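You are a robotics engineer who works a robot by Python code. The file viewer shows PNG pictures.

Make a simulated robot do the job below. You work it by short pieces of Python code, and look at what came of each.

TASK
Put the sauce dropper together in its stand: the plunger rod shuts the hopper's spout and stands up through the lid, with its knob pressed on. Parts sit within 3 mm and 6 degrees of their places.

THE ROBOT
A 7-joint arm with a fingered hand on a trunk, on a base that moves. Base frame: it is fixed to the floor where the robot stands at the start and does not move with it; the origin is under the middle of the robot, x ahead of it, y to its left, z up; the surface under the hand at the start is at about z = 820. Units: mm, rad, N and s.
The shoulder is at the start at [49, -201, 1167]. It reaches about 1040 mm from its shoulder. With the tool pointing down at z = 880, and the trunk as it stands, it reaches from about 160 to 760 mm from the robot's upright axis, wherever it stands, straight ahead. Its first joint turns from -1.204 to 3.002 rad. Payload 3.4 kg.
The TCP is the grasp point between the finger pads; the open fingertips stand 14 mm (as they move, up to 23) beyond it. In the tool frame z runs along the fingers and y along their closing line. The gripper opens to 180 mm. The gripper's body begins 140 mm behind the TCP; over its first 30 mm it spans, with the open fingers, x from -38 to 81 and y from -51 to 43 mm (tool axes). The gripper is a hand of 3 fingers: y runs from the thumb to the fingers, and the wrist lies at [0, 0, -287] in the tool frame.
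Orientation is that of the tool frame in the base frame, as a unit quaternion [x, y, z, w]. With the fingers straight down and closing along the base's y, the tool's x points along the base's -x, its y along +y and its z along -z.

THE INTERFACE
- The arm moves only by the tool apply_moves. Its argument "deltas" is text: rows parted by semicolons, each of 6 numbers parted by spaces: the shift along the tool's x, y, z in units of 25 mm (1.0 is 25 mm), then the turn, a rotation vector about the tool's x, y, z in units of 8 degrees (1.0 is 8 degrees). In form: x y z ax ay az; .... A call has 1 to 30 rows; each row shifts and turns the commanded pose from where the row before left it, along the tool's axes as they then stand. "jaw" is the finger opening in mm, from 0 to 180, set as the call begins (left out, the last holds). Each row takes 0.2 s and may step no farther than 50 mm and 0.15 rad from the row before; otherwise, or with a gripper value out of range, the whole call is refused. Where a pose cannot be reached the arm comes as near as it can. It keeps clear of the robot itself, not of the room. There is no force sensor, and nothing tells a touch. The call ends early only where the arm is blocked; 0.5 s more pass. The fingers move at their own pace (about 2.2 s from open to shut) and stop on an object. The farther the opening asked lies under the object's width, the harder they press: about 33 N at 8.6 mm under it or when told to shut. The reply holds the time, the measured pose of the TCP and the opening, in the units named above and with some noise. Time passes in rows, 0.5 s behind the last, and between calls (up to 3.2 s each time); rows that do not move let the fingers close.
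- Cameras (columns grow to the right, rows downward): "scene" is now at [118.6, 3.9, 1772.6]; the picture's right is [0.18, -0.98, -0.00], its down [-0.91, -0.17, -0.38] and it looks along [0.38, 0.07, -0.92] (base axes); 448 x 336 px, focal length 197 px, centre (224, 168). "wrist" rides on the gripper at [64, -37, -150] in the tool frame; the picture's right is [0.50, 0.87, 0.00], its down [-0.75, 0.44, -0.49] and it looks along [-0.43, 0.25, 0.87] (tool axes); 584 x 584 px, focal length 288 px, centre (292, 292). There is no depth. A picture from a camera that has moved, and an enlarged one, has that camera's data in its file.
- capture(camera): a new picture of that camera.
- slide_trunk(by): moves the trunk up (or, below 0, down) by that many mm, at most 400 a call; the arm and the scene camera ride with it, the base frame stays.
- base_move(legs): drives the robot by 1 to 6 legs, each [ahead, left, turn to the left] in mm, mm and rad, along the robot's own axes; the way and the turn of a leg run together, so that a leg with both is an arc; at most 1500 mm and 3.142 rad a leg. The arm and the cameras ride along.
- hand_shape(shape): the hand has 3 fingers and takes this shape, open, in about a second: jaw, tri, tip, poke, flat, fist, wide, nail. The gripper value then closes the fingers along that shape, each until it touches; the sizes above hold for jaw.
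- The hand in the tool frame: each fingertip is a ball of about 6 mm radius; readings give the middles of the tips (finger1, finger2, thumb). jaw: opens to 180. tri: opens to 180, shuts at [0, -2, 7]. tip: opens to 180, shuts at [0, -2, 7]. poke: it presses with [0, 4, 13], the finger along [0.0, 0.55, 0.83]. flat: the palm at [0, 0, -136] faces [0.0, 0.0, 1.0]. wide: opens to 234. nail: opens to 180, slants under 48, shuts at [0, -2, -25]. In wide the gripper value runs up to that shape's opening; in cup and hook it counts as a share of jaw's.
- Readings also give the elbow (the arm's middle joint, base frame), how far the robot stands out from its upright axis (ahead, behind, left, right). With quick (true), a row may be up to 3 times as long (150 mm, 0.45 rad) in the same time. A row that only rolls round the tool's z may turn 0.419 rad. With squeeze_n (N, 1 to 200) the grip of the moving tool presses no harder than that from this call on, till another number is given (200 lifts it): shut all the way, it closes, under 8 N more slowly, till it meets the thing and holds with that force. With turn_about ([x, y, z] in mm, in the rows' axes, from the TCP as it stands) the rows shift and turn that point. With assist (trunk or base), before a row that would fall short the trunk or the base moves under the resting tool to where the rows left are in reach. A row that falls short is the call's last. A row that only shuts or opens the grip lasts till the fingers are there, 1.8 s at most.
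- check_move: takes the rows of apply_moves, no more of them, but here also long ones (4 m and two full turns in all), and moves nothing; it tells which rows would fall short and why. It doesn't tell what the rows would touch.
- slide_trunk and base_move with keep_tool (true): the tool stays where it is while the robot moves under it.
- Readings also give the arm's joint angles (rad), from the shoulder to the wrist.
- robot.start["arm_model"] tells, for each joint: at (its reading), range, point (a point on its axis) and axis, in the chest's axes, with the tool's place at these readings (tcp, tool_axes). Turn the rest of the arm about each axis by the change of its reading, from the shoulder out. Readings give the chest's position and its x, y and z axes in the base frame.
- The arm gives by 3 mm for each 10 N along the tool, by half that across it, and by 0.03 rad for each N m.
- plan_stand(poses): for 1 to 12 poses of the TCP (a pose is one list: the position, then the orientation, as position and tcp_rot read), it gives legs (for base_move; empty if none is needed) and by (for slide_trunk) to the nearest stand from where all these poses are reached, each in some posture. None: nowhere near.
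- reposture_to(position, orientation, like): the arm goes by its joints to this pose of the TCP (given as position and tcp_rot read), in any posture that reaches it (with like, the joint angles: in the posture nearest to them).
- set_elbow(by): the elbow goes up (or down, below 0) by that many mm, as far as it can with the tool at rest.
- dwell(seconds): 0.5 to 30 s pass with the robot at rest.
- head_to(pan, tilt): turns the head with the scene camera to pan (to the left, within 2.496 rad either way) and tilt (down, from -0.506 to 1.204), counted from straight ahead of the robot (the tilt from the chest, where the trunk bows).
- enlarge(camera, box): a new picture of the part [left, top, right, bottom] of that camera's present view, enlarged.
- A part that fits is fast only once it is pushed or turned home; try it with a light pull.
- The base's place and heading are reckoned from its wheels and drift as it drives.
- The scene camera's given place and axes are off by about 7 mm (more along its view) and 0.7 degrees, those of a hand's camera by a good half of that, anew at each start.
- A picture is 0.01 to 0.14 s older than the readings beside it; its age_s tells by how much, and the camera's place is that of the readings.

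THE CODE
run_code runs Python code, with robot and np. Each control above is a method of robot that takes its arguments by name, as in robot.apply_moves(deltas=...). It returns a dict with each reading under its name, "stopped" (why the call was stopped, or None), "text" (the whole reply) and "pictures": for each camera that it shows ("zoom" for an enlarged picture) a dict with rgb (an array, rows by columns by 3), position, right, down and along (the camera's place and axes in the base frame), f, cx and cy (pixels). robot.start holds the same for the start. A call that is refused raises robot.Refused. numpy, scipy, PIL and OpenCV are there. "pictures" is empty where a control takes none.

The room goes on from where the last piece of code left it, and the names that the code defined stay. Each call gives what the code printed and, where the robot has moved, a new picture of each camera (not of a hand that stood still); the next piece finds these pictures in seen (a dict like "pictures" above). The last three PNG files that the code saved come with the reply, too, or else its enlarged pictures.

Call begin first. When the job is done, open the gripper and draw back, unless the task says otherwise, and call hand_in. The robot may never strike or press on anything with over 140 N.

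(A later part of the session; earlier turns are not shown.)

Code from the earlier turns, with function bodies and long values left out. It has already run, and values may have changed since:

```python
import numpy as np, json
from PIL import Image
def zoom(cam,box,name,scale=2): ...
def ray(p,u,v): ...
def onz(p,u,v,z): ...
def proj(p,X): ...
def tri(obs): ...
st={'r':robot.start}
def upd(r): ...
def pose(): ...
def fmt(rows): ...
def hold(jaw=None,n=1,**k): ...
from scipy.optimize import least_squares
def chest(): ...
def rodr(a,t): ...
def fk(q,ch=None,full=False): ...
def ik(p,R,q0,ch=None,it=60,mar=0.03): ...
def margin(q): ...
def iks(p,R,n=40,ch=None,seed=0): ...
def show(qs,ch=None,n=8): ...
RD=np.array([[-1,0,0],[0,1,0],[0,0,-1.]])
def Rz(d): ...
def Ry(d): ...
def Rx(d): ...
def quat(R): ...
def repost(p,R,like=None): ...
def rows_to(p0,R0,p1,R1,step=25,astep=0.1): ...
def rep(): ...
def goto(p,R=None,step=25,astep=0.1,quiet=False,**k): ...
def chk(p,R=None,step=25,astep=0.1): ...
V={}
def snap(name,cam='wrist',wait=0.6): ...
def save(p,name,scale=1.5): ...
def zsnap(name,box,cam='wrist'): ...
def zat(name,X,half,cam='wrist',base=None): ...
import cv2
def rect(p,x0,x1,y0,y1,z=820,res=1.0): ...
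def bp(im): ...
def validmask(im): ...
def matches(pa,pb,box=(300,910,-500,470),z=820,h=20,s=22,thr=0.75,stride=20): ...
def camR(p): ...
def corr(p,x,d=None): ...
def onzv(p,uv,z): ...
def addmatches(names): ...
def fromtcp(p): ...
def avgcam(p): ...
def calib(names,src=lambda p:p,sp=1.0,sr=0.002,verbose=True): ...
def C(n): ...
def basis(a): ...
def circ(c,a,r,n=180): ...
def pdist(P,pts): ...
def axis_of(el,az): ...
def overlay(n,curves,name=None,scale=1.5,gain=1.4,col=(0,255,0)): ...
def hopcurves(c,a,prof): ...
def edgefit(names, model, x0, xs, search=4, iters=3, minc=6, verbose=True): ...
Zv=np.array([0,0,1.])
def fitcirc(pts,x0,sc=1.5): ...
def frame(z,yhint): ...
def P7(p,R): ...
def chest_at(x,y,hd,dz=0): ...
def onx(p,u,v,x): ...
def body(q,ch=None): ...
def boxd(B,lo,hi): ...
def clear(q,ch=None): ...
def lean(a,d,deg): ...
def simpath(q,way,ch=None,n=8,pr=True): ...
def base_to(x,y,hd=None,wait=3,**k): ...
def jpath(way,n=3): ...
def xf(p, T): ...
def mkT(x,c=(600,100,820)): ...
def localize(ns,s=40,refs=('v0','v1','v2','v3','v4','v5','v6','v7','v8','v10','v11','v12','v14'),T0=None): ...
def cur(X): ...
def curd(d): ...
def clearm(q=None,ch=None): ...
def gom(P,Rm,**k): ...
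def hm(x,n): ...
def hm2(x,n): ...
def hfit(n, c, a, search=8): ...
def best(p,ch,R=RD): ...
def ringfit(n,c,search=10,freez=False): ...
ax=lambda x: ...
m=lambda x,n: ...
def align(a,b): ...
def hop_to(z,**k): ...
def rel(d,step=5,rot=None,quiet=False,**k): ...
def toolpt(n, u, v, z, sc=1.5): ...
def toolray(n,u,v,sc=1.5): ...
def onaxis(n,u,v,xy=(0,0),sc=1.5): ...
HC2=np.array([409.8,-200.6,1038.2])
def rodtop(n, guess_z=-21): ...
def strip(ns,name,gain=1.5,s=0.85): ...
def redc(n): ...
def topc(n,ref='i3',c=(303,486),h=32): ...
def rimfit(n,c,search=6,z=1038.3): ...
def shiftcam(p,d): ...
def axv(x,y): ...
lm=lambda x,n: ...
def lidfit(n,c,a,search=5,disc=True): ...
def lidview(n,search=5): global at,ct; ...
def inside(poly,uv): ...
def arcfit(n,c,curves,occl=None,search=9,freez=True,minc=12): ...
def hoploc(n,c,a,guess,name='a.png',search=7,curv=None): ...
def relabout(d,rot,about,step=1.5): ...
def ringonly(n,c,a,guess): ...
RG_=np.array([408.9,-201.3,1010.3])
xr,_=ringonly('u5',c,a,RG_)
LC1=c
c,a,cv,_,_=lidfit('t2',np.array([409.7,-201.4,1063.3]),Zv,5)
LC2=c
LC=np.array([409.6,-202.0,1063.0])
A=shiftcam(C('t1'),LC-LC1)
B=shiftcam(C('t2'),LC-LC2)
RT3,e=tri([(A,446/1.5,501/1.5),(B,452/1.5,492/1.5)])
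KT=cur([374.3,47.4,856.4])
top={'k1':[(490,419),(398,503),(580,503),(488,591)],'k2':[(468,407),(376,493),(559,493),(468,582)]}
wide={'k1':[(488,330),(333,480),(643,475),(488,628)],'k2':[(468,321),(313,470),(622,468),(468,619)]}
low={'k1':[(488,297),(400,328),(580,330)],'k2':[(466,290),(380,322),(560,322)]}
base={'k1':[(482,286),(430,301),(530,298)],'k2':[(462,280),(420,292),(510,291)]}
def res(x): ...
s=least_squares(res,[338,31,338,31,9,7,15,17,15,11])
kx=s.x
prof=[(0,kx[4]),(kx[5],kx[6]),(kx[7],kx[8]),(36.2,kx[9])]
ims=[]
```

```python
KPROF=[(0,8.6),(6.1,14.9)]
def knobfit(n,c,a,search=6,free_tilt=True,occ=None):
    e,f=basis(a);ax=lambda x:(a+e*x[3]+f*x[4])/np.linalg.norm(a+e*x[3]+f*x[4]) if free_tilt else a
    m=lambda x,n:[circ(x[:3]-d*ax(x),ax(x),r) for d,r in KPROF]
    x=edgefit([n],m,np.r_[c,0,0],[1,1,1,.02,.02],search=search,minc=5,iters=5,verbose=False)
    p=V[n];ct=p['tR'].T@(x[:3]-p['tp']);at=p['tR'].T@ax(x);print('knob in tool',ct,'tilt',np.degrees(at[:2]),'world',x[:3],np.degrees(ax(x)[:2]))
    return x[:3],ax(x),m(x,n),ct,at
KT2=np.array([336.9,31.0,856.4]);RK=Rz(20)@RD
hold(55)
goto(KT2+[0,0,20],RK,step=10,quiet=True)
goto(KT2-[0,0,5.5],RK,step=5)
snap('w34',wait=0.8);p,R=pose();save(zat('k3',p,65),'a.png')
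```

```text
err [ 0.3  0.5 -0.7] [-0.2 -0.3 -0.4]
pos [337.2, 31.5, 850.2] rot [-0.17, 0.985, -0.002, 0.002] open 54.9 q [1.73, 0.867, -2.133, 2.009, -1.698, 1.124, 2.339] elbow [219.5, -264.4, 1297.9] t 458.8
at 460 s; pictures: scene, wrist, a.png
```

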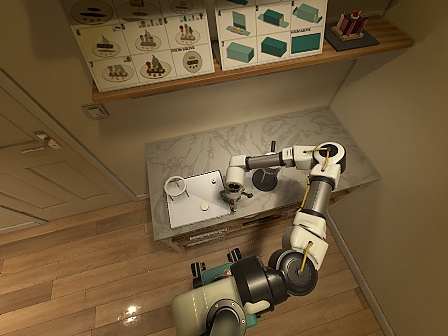

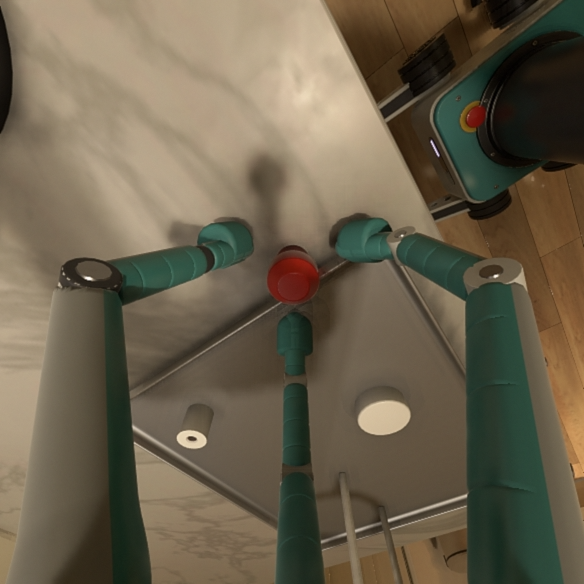

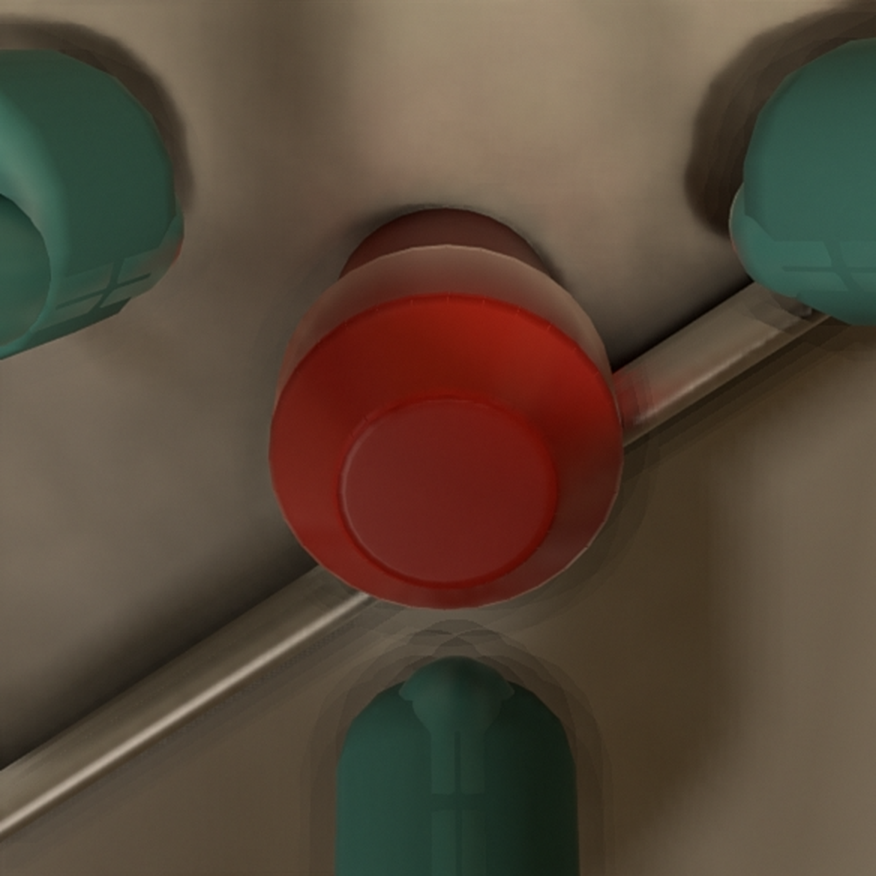

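```python
def arc(c,a,r,toward,half,n=60):
    t=np.array(toward,float)-c;t=t-a*(t@a);t/=np.linalg.norm(t);s=np.cross(a,t);th=np.radians(np.linspace(-half,half,n))
    return c+r*(np.outer(np.cos(th),t)+np.outer(np.sin(th),s))
n='k3';cp=C(n)['position']
def res(x):
    c=x[:3]
    return np.r_[pdist(proj(C(n),circ(c-6.1*Zv,Zv,14.9)),np.array([(445,294),(270,450),(624,450),(447,608)])/1.5),pdist(proj(C(n),circ(c-36.2*Zv,Zv,x[3])),np.array([(450,208),(345,265),(555,272)])/1.5),pdist(proj(C(n),circ(c-x[4]*Zv,Zv,14.9)),np.array([(447,244),(310,307),(580,305)])/1.5)]
s=least_squares(res,np.r_[KT2,11,17]);print(s.x,s.fun)
def kmodel(c,a,rb,dl,cp): return [circ(c-6.1*a,a,14.9),arc(c-36.2*a,a,rb,cp,55),arc(c-dl*a,a,14.9,cp,45)]
kk=edgefit([n],lambda x,n:kmodel(x[:3],Zv,x[3],x[4],cp),s.x,[1]*5,search=3,minc=5)
p=V[n];print('in tool',p['tR'].T@(kk[:3]-p['tp']))
def knobfit(n,c,a,search=6):
    e,f=basis(a);ax=lambda x:(a+e*x[3]+f*x[4])/np.linalg.norm(a+e*x[3]+f*x[4]);cp=C(n)['position']
    m=lambda x,n:kmodel(x[:3],ax(x),kk[3],kk[4],cp)
    x=edgefit([n],m,np.r_[c,0,0],[1,1,1,.02,.02],search=search,minc=5,iters=5,verbose=False)
    p=V[n];ct=p['tR'].T@(x[:3]-p['tp']);at=p['tR'].T@ax(x);print('knob in tool',ct,'tilt',np.degrees(at[:2]),'world',x[:3],np.degrees(ax(x)[:2]))
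    return x[:3],ax(x),m(x,n),ct,at
c,a,cv,ct,at=knobfit('k3',kk[:3],Zv,3);overlay('k3',cv,'a.png')
r=hold(0,n=8,squeeze_n=7);print(r['opening']);r=hold(0,n=4,squeeze_n=20);print(r['opening'],r['fingertips'])
rel([0,-1,8],3);rel([0,0,40],8)
snap('w35',wait=0.8);p,R=pose();save(zat('k4',p,65),'b.png')
```

```text
[337.6  30.9 857.5  11.3  17.2] [ 0.3  0.7 -0.3 -0.3 -0.8 -1.   1.8 -0.   0.8 -0.7]
[337.57, 30.63, 857.76, 11.0, 16.68] med px 0.25 299
in tool [-0.1 -1.  -7.7]
knob in tool [-0.1 -1.  -7.7] tilt [-0.2 -0.3] world [337.6  30.6 857.8] [-0.  0.]
25.4
25.5 [[15.3, 9.9, 7.9], [-17.4, 10.9, 7.1], [-0.2, -16.2, 7.4]]
moved [-1.1  0.   7.2] now [336.1  31.5 857.3] open 25.5 [[15.3, 9.9, 7.9], [-17.4, 10.9, 7.1], [-0.2, -16.2, 7.4]]
moved [-0.6 -0.9 41.6] now [335.5  30.6 898.9] open 25.6 [[15.3, 9.5, 7.1], [-16.9, 11.6, 7.1], [-0.2, -16.2, 7.4]]
at 467 s; pictures: scene, wrist, a.png, b.png
```

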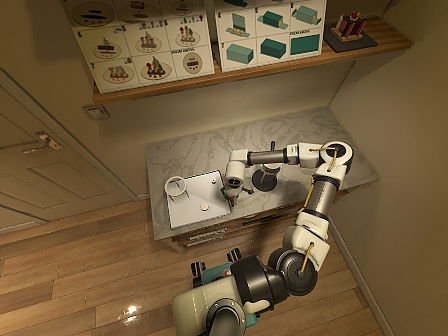

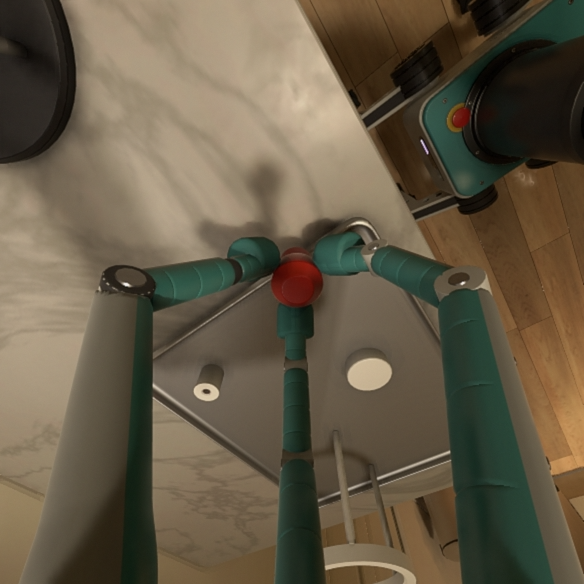

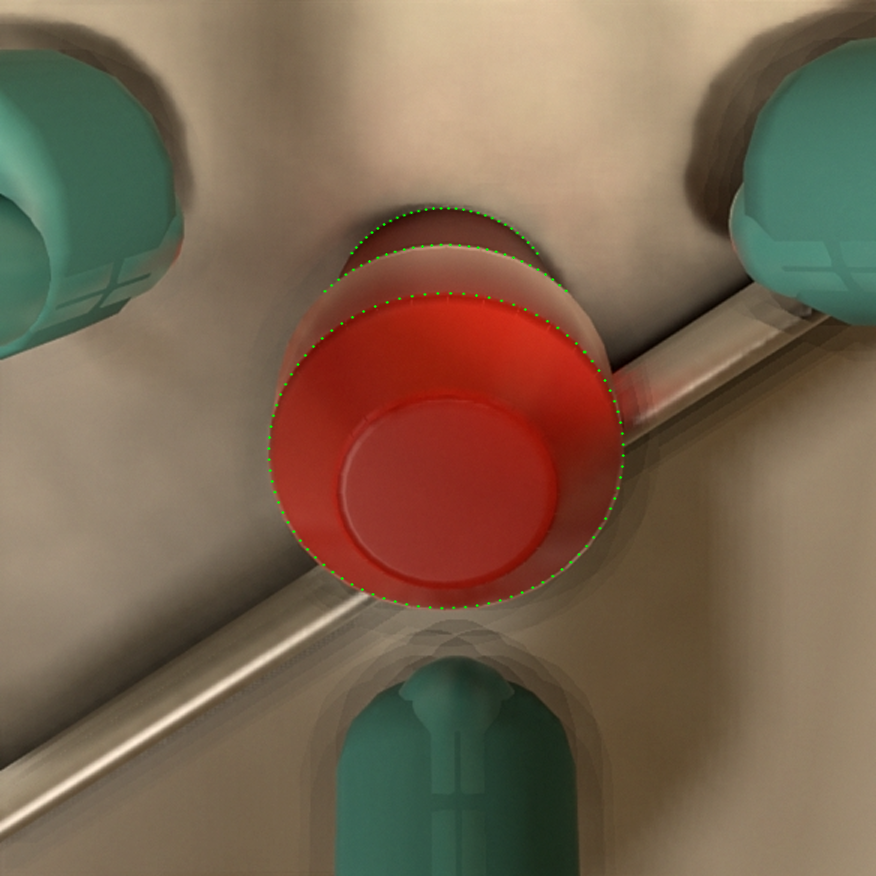

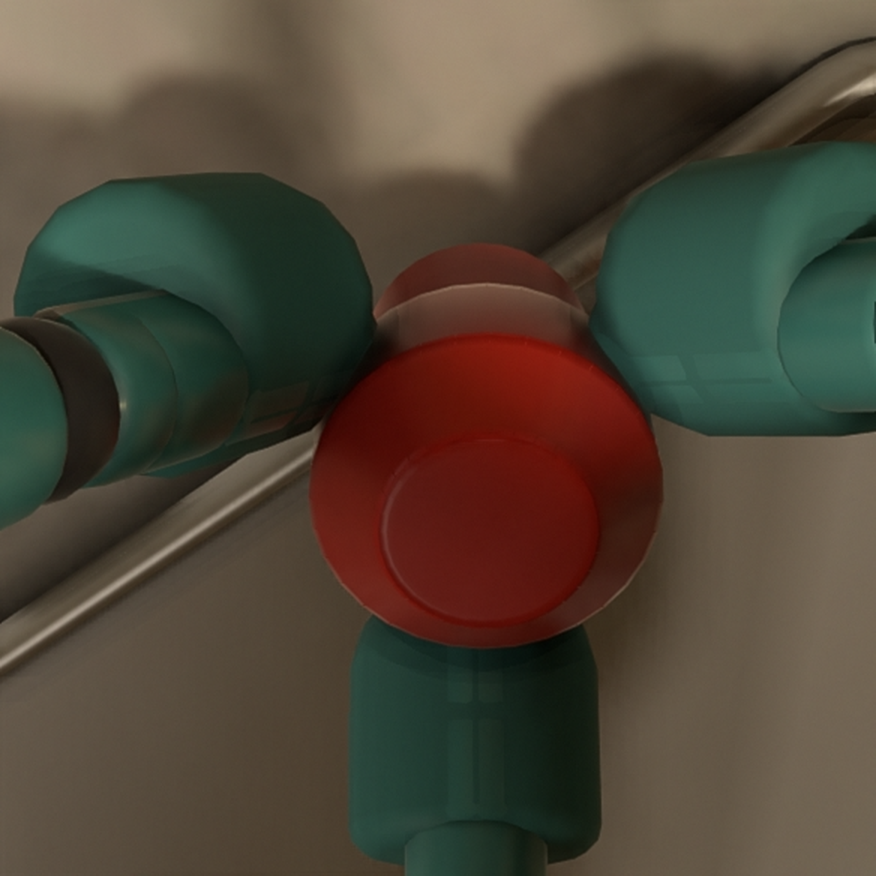

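```python
n='k4';p=V[n];a0=-p['tR'][:,2];e_,f_=basis(a0);axk=lambda x:(a0+e_*x[3]+f_*x[4])/np.linalg.norm(a0+e_*x[3]+f_*x[4])
def res(x):
    c=x[:3];a=axk(x)
    return np.r_[pdist(proj(C(n),circ(c-6.1*a,a,14.9)),np.array([(487,334),(310,485),(663,490),(487,647)])/1.5),pdist(proj(C(n),circ(c-36.2*a,a,11)),np.array([(478,243),(385,292),(570,288)])/1.5)]
s=least_squares(res,np.r_[p['tp']+7*a0,0,0],x_scale=[1,1,1,.02,.02]);print(s.fun)
c,a,cv,kct,kat=knobfit('k4',s.x[:3],axk(s.x),3);overlay('k4',cv,'a.png')
goto((340,20,1050),RK,step=25,quiet=True)
goto((350,0,1145),Rz(10)@RD,step=25,quiet=True)
RKK=align(RD@kat,Zv)@RD
kb=kct-36.2*kat
goto(np.r_[RT3[:2],1112]-RKK@kb,RKK,step=20,quiet=True)
goto(np.r_[RT3[:2],1098]-RKK@kb,RKK,step=6)
def kview(n,search=5):
    global kct,kat
    snap(n+'w',wait=1);p,R=pose();zat(n,p+R@[0,0,20],65);zat(n+'L',p+R@[0,0,50],120)
    # start from the last in-camera pose
    cs=C(n);M=camR(cs)
    c,a,cv,kct,kat=knobfit(n,cs['position']+M@KC[0],M@KC[1],search)
    KC[0]=M.T@(c-cs['position']);KC[1]=M.T@a
    return c,a,cv
M=camR(C('k4'));KC=[M.T@(c-C('k4')['position']),M.T@a]
c,a,cv=kview('k5');overlay('k5',cv,'b.png',gain=1);save(V['k5L'],'c.png')
```

```text
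[ 0.2 -0.3 -0.3  0.5  0.9 -0.5 -0.5]
knob in tool [-0.8  2.9 -7.8] tilt [-0.3  0.2] world [335.4  33.7 907.2] [-0.   0.5]
err [1.4 0.  0.9] [-0.2  0.1 -0.1]
pos [410.3, -204.2, 1127.3] rot [0.001, 1.0, 0.0, 0.002] open 25.7 q [2.171, 1.237, -1.934, 1.6, -1.391, 1.745, 1.883] elbow [85.9, -333.8, 1349.9] t 474.0
knob in tool [-0.5  0.9 -9.6] tilt [-0.5 -0.6] world [ 410.8 -203.4 1136.8] [ 0.3 -0.6]
at 475 s; pictures: scene, wrist, a.png, b.png, c.png
```

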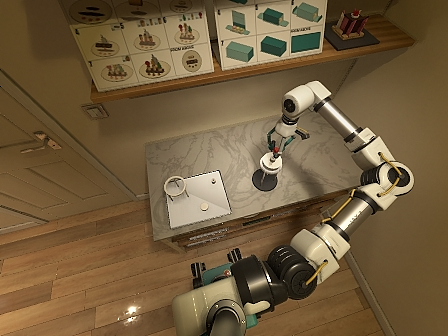

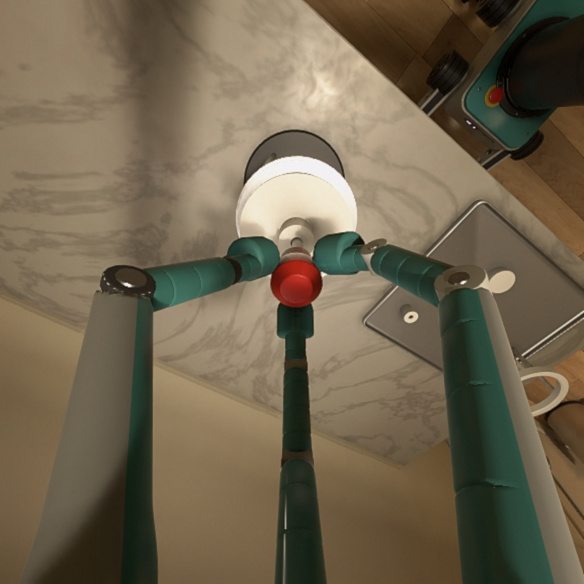

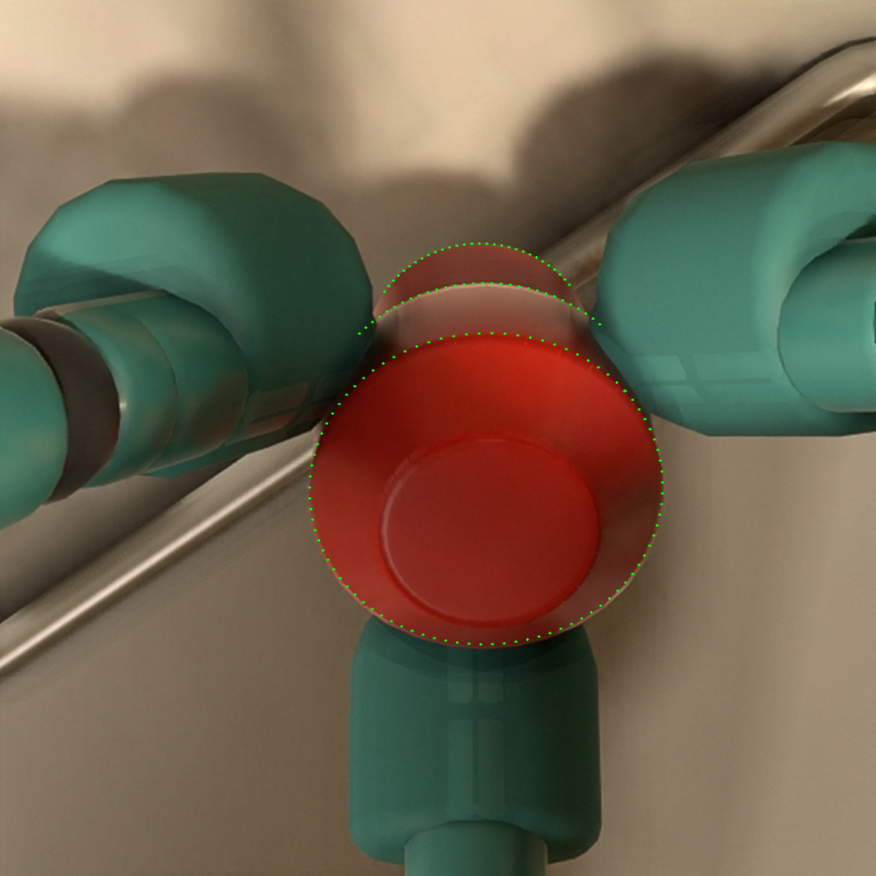

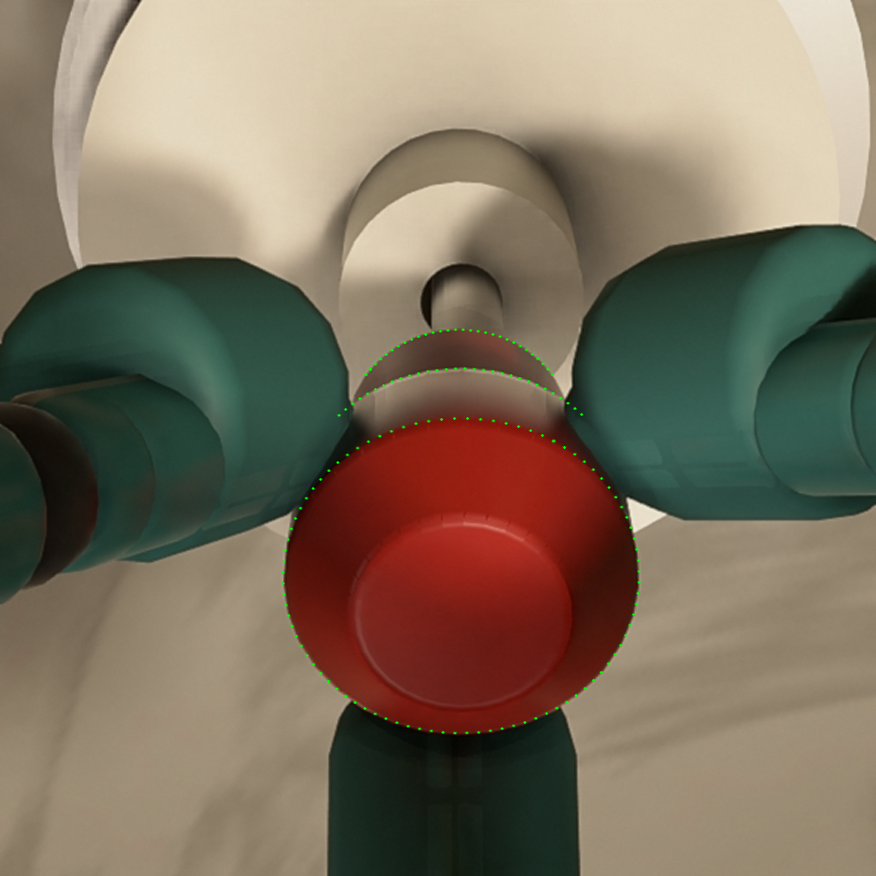

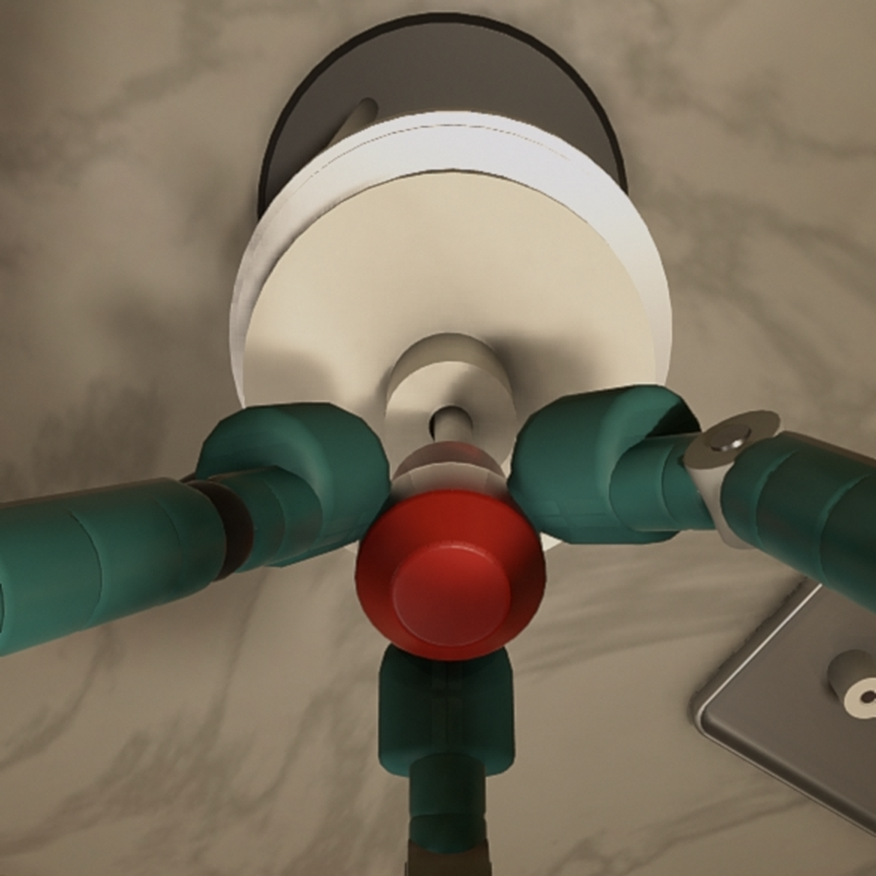

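```python
def lidarc(n,guess,search=8,name=None):
    cp=C(n)['position']
    x=edgefit([n],lambda x,n:[arc(np.r_[x[0],x[1],guess[2]-22],Zv,47.04,cp,100,150),arc(np.r_[x[0],x[1],guess[2]-22],Zv,14.0,cp,50,40)],guess[:2],[1,1],search=search,minc=8,iters=5,verbose=False)
    m=lambda x,n:[arc(x[:3]-22*Zv,Zv,47.04,cp,100,200),arc(x[:3]-22*Zv,Zv,14.0,cp,55,40),arc(x[:3],Zv,14.0,cp,60,40)]
    x=edgefit([n],m,np.r_[x,guess[2]],[1,1,1],search=2.5,minc=6,verbose=False)
    if name: overlay(n,m(x,n),name,gain=1,col=(255,0,255))
    return x
lc=lidarc('k5L',LC,name='a.png');mouth=c-36.2*a
RO=np.array([0.1,0.65,21.8]);print(lc,'mouth - rod top',mouth-(lc+RO))
e=(lc+RO)-mouth
relabout([e[0],e[1],e[2]+4],align(a,Zv),mouth,step=3)
c,a,cv=kview('k6',3);lc=lidarc('k6L',lc,name='b.png');mouth=c-36.2*a;print(lc,'mouth - rod top',mouth-(lc+RO))
```

```text
[ 410.2 -202.2 1062.9] mouth - rod top [ 0.3 -1.5 15.9]
moved [ -0.7   2.9 -11.7] asked [ -0.4   1.8 -11.9]
knob in tool [ 0.3  0.6 -8.9] tilt [-0.2 -0.6] world [ 409.2 -200.7 1124.4] [-0.1 -0. ]
[ 409.3 -202.1 1062.9] mouth - rod top [-0.2  0.8  3.5]
at 478 s; pictures: scene, wrist, a.png, b.png
```

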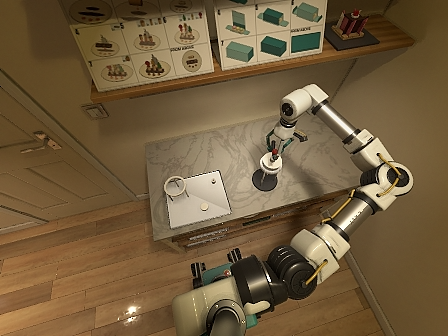

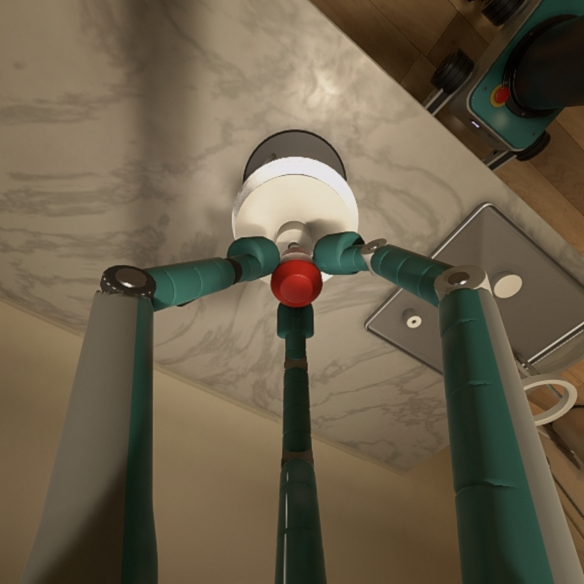

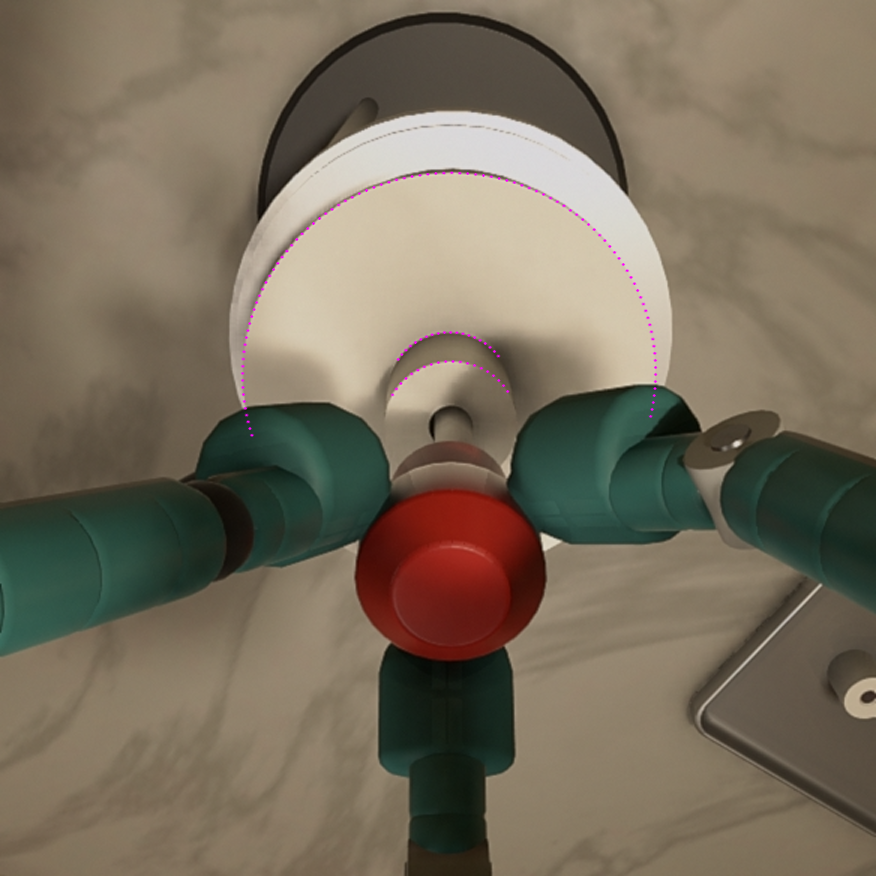

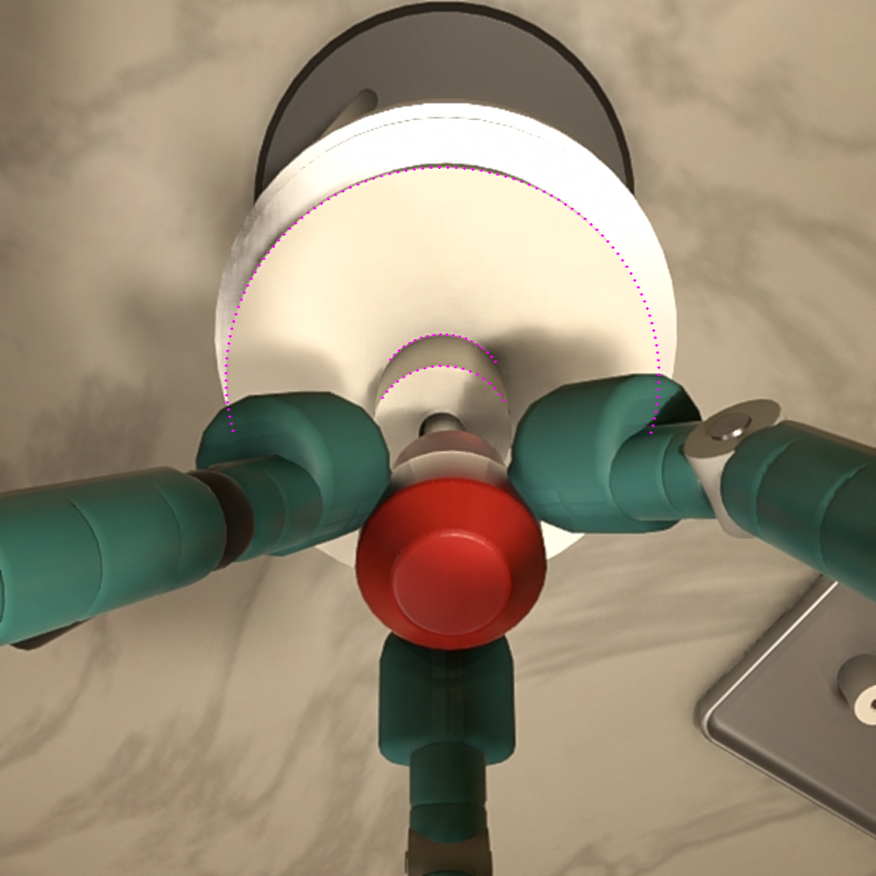

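```python
zc=pose()[0][2];tot=0
def kstep(d,n):
    global c,a,cv,lc,mouth,tot
    rel(d,1.2,quiet=True);tot-=d[2]
    c,a,cv=kview(n,4);lc=lidarc(n+'L',lc,search=4);mouth=c-36.2*a
    lag=pose()[0][2]-(zc-tot)
    print('   cmd',tot,'lag %.1f'%lag,'mouth - rod top',mouth-(lc+RO),'in cam',np.round(KC[0],1).tolist())
    return lag
for i,d in enumerate([(0.1,-1.0,-2),(0,0,-3),(0,0,-3),(0,0,-3),(0,0,-3),(0,0,-3)]):
    lag=kstep(np.array(d),'k%d'%(7+i))
    if lag>3 or np.linalg.norm(np.degrees(a[:2]))>3: break
overlay('k%d'%(7+i),cv,'a.png',gain=1);save(zat('sc15',HC2+[0,0,30],38,'scene'),'b.png',2)
```

```text
knob in tool [-0.6  2.2 -8.7] tilt [-0.3 -0.4] world [ 408.6 -202.5 1122.5] [-0.1  0.2]
   cmd 2.0 lag 0.4 mouth - rod top [-0.7 -0.9  2.1] in cam [2.7, -1.2, 157.1]
knob in tool [ 0.5  1.5 -9.4] tilt [-0.2 -0.8] world [ 409.1 -201.9 1119.7] [-0.1 -0.2]
   cmd 5.0 lag -0.1 mouth - rod top [-0.4 -0.7 -0.7] in cam [2.6, -1.3, 157.1]
knob in tool [ 0.6  1.6 -9.5] tilt [-0.2  0. ] world [ 409.  -203.5 1117.5] [-0.1  0.6]
   cmd 8.0 lag 0.5 mouth - rod top [-0.4 -1.7 -3.8] in cam [2.8, -1.1, 157.0]
knob in tool [ 0.3  1.1 -9.3] tilt [-0.2 -0.4] world [ 409.4 -202.2 1113. ] [-0.1  0.2]
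   cmd 11.0 lag -0.8 mouth - rod top [ 0.1 -0.4 -7.7] in cam [2.6, -1.2, 157.1]
knob in tool [ 0.3  1.8 -9.9] tilt [-0.2 -0.4] world [ 410.5 -202.  1110.5] [-0.1  0.2]
   cmd 14.0 lag -0.8 mouth - rod top [  0.6  -0.7 -10.3] in cam [2.7, -1.2, 157.1]
knob in tool [-0.8  1.7 -9.5] tilt [-1.1 -0.2] world [ 410.6 -200.9 1109.9] [0.7 0.3]
   cmd 17.0 lag 1.9 mouth - rod top [ -0.2  -0.2 -11.1] in cam [2.9, -0.4, 156.8]
at 491 s; pictures: scene, wrist, a.png, b.png
```

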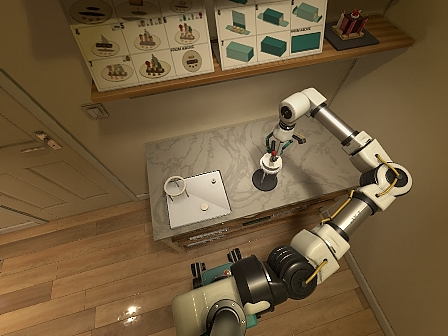

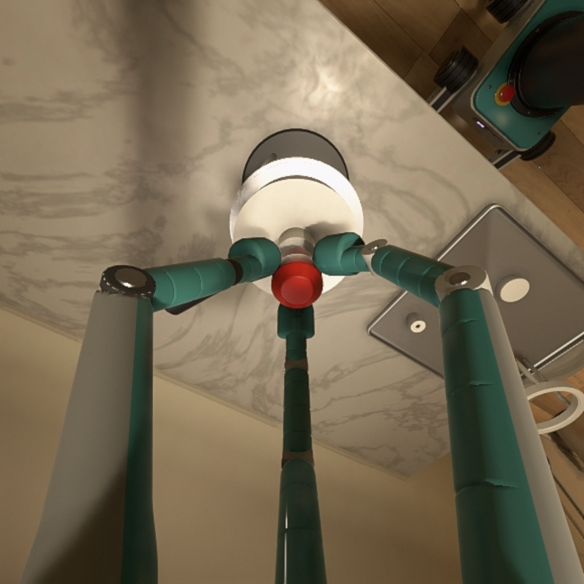

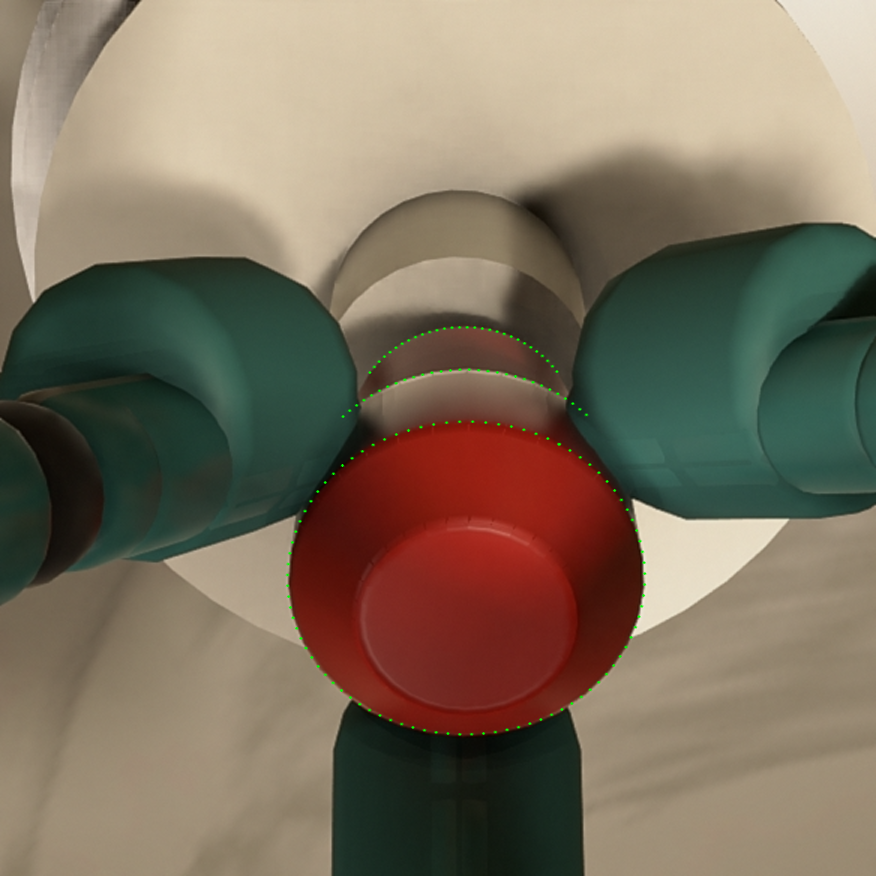

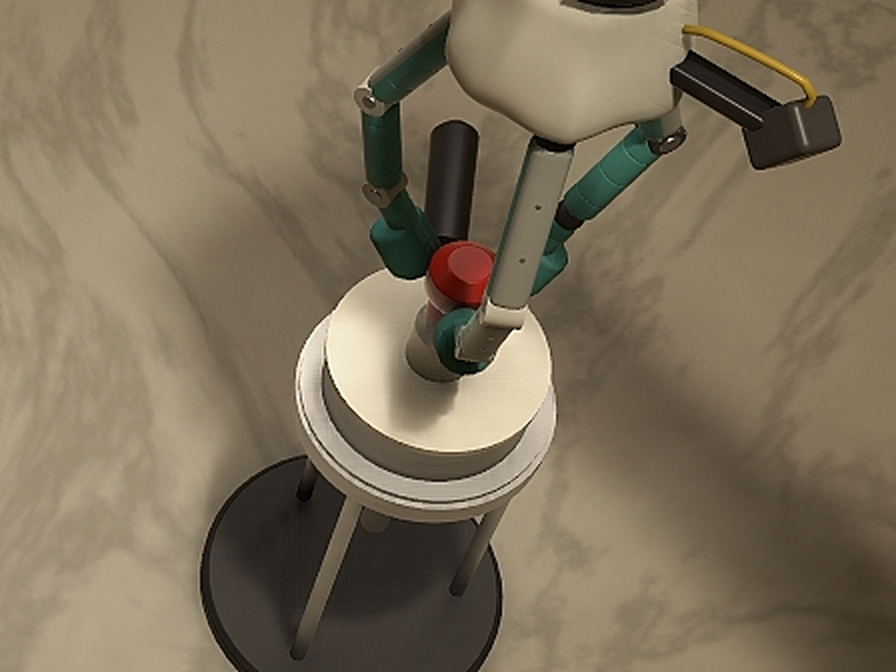

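```python
hold(0,n=2,squeeze_n=30)
for i in range(5):
    lag=kstep(np.array([0,0,-2.]),'kp%d'%i)
    if lag>10 or np.linalg.norm(np.degrees(a[:2]))>3.5: break
print(st['r']['opening'],st['r']['fingertips'])
overlay('kp%d'%i,cv,'a.png',gain=1);save(zat('sc16',HC2+[0,0,30],38,'scene'),'b.png',2)
```

```text
knob in tool [  0.1   2.3 -10.9] tilt [-1.1  0.1] world [ 410.3 -200.5 1110.4] [0.4 0.4]
   cmd 19.0 lag 3.0 mouth - rod top [ -0.8  -0.2 -10.9] in cam [3.4, 0.1, 156.4]
knob in tool [  0.    2.3 -11.1] tilt [-1.3  0. ] world [ 410.9 -200.8 1110.3] [0.6 0.4]
   cmd 21.0 lag 4.7 mouth - rod top [ -0.2  -0.4 -10.9] in cam [3.3, 0.3, 156.2]
knob in tool [  0.    2.9 -10.8] tilt [-1.2  0.2] world [ 410.6 -199.5 1109.8] [0.5 0.6]
   cmd 23.0 lag 6.5 mouth - rod top [ -0.2  -0.2 -11.1] in cam [3.3, 0.3, 156.1]
knob in tool [ -0.4   2.9 -11.2] tilt [-1.4  0.2] world [ 410.5 -199.7 1109.7] [0.6 0.5]
   cmd 25.0 lag 8.0 mouth - rod top [ -0.1  -0.4 -11. ] in cam [3.3, 0.5, 155.9]
knob in tool [ -0.4   3.  -12. ] tilt [-1.4  0.4] world [ 410.3 -199.4 1110. ] [0.5 0.6]
   cmd 27.0 lag 9.5 mouth - rod top [ -0.3  -0.2 -11.1] in cam [3.4, 0.8, 155.5]
28.3 [[15.0, 9.7, 5.0], [-16.9, 11.4, 6.2], [0.5, -15.1, 5.5]]
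at 502 s; pictures: scene, wrist, a.png, b.png
```

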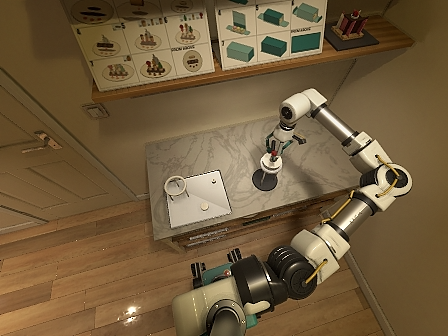

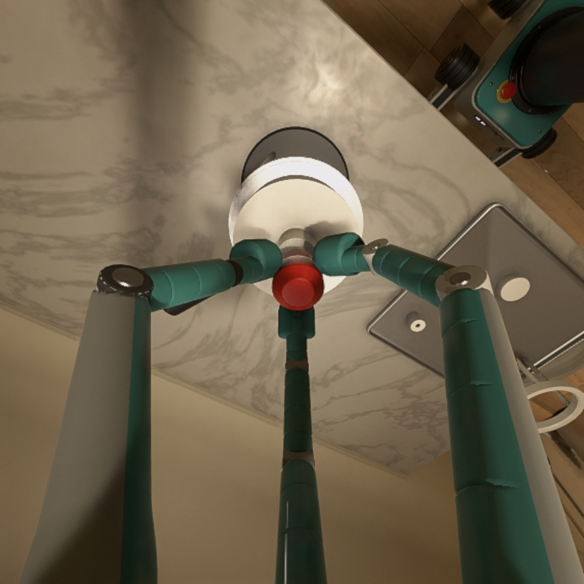

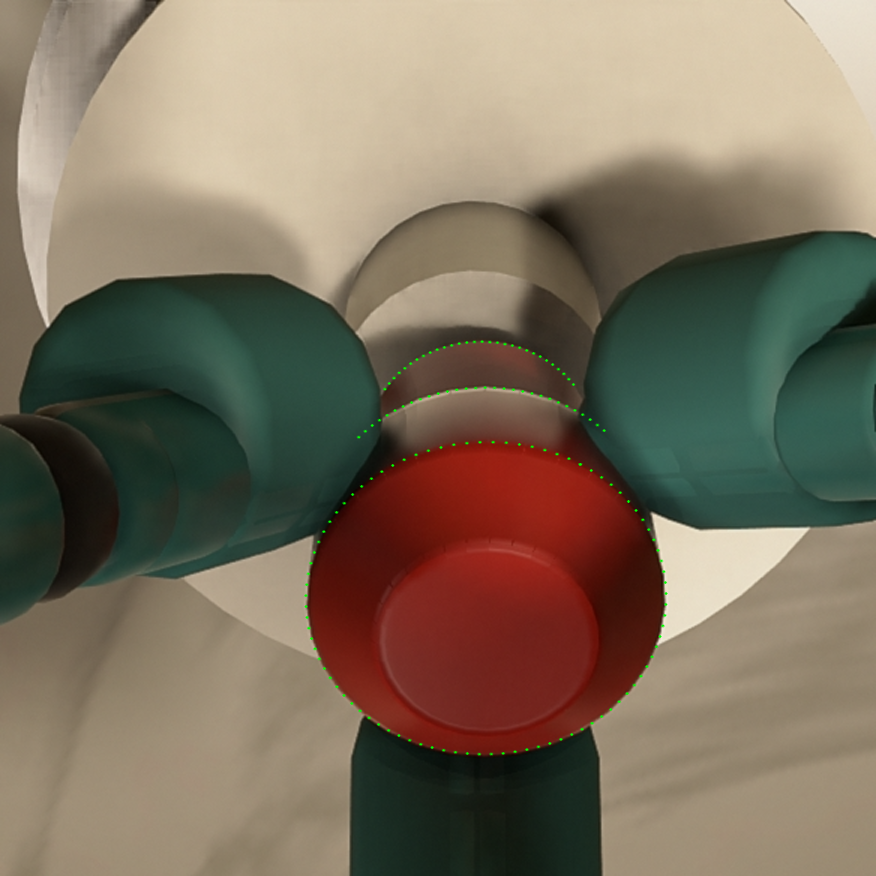

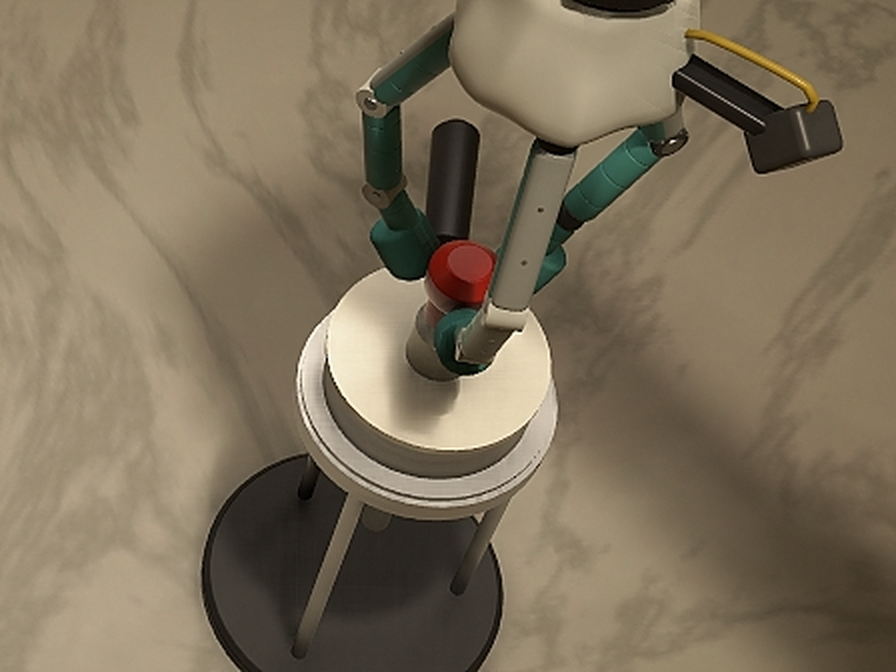

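```python
rel([0,0,10.5],1.5,quiet=True);tot-=10.5
hold(0,n=2,squeeze_n=15)
for i,dz in enumerate([0.01,4,6,6,6]):
    lag=kstep(np.array([0,0,dz]),'ku%d'%i);print('      lid',lc)
    if lc[2]>1065: print('lid rises');break
save(V['ku%d'%i],'a.png');save(V['ku%dL'%i],'b.png')
```

```text
knob in tool [-1.4  2.3 -9.9] tilt [-2.   0.6] world [ 410.6 -200.4 1108.6] [1.5 0.9]
   cmd 16.49 lag -0.3 mouth - rod top [ -0.8  -1.2 -12. ] in cam [3.0, 0.2, 158.1]
      lid [ 410.3 -200.4 1062.6]
knob in tool [-0.7  1.3 -9.9] tilt [-0.9 -0.2] world [ 409.5 -201.7 1112.2] [0.3 0.2]
   cmd 12.489999999999998 lag -0.7 mouth - rod top [-0.8 -1.5 -8.3] in cam [2.9, -0.5, 156.9]
      lid [ 410.  -201.  1062.5]
knob in tool [  0.1   2.1 -10.7] tilt [-0.9 -0.2] world [ 409.9 -200.5 1118.8] [0.3 0.2]
   cmd 6.489999999999998 lag -0.8 mouth - rod top [-0.6 -1.3 -2.5] in cam [2.7, -0.5, 157.3]
      lid [ 410.2 -200.  1063.4]
knob in tool [-0.5  2.5 -9.7] tilt [-0.9 -0.2] world [ 410.  -200.7 1125.8] [0.3 0.2]
   cmd 0.48999999999999844 lag 1.1 mouth - rod top [-0.9 -1.3  5. ] in cam [3.2, -0.4, 157.1]
      lid [ 410.6 -200.2 1062.8]
knob in tool [-1.4  2.5 -9.2] tilt [-0.8  0. ] world [ 409.9 -200.9 1131.1] [0.2 0.4]
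   cmd -5.510000000000002 lag 0.9 mouth - rod top [-1.  -0.7  9.7] in cam [3.3, -0.4, 157.1]
      lid [ 410.6 -201.1 1063.4]
at 516 s; pictures: scene, wrist, a.png, b.png
```

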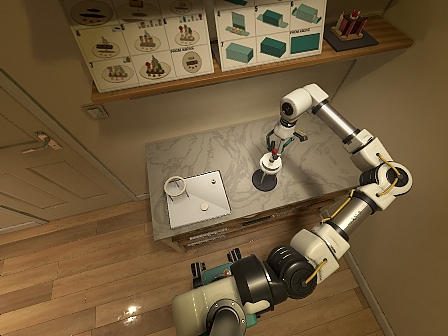

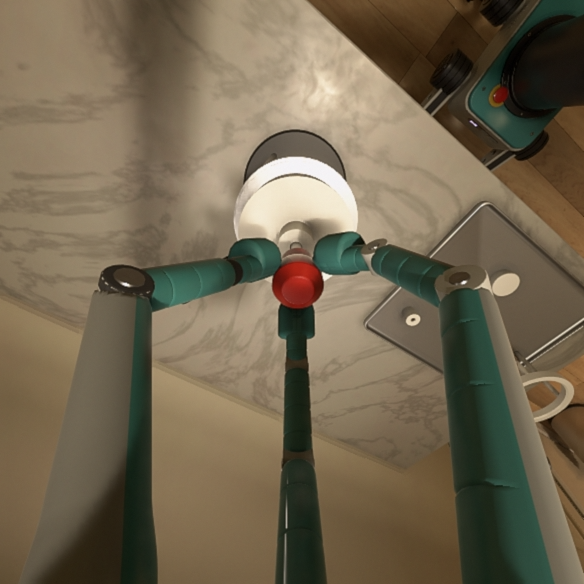

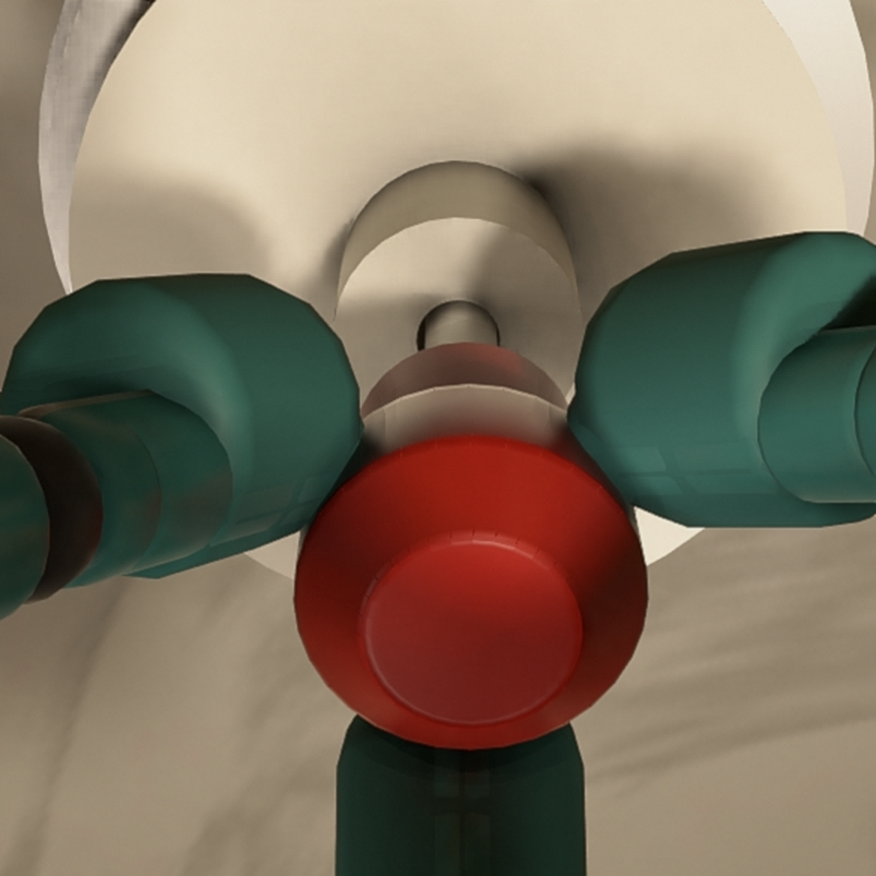

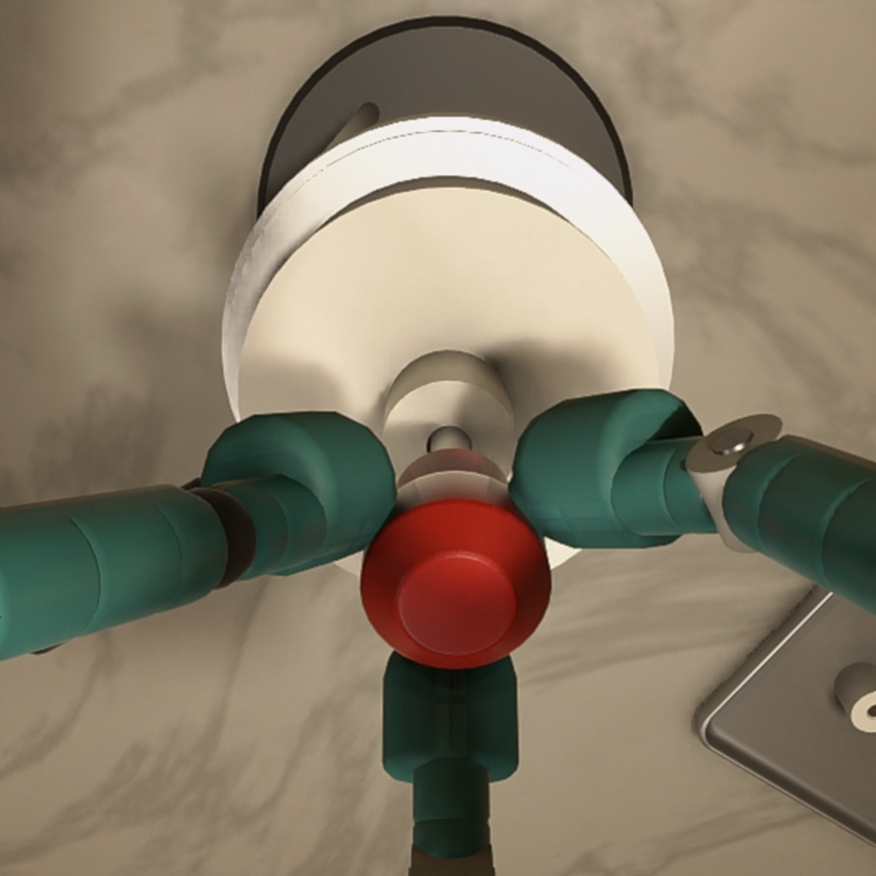

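```python
rt_=np.array([-0.5,0.866,0]);ims=[]
for i,s_ in enumerate([-1.3,2.2,-1.6]):
    kstep(rt_*s_,'kl%d'%i)
    n='kl%d'%i;u,v=proj(C(n),lc).astype(int)
    ims.append(cv2.resize(V[n]['rgb'][v-60:v+40,u-60:u+60],None,fx=4,fy=4,interpolation=cv2.INTER_CUBIC));print('   mouth along right, from lid centre %.2f'%((mouth-lc)@rt_))
Image.fromarray(np.hstack(ims)).save('a.png')
```

```text
knob in tool [ -0.4   1.7 -10.1] tilt [-0.9 -0.5] world [ 410.1 -202.2 1130.7] [ 0.4 -0.2]
   cmd -5.510000000000002 lag -0.4 mouth - rod top [-0.3 -1.7 10. ] in cam [3.1, -0.2, 157.2]
   mouth along right, from lid centre -0.85
knob in tool [-1.3  2.6 -9.6] tilt [-0.7 -0.3] world [ 409.9 -201.5 1130.8] [0.1 0.1]
   cmd -5.510000000000002 lag 0.2 mouth - rod top [-1.1 -1.   9.8] in cam [3.4, -0.3, 157.1]
   mouth along right, from lid centre 0.22
knob in tool [ -0.2   2.4 -10.3] tilt [-0.8 -0.6] world [ 410.  -202.6 1130.9] [ 0.2 -0.2]
   cmd -5.510000000000002 lag -0.4 mouth - rod top [-0.9 -1.9 10. ] in cam [3.3, -0.3, 157.1]
   mouth along right, from lid centre -0.73
at 521 s; pictures: scene, wrist, a.png
```

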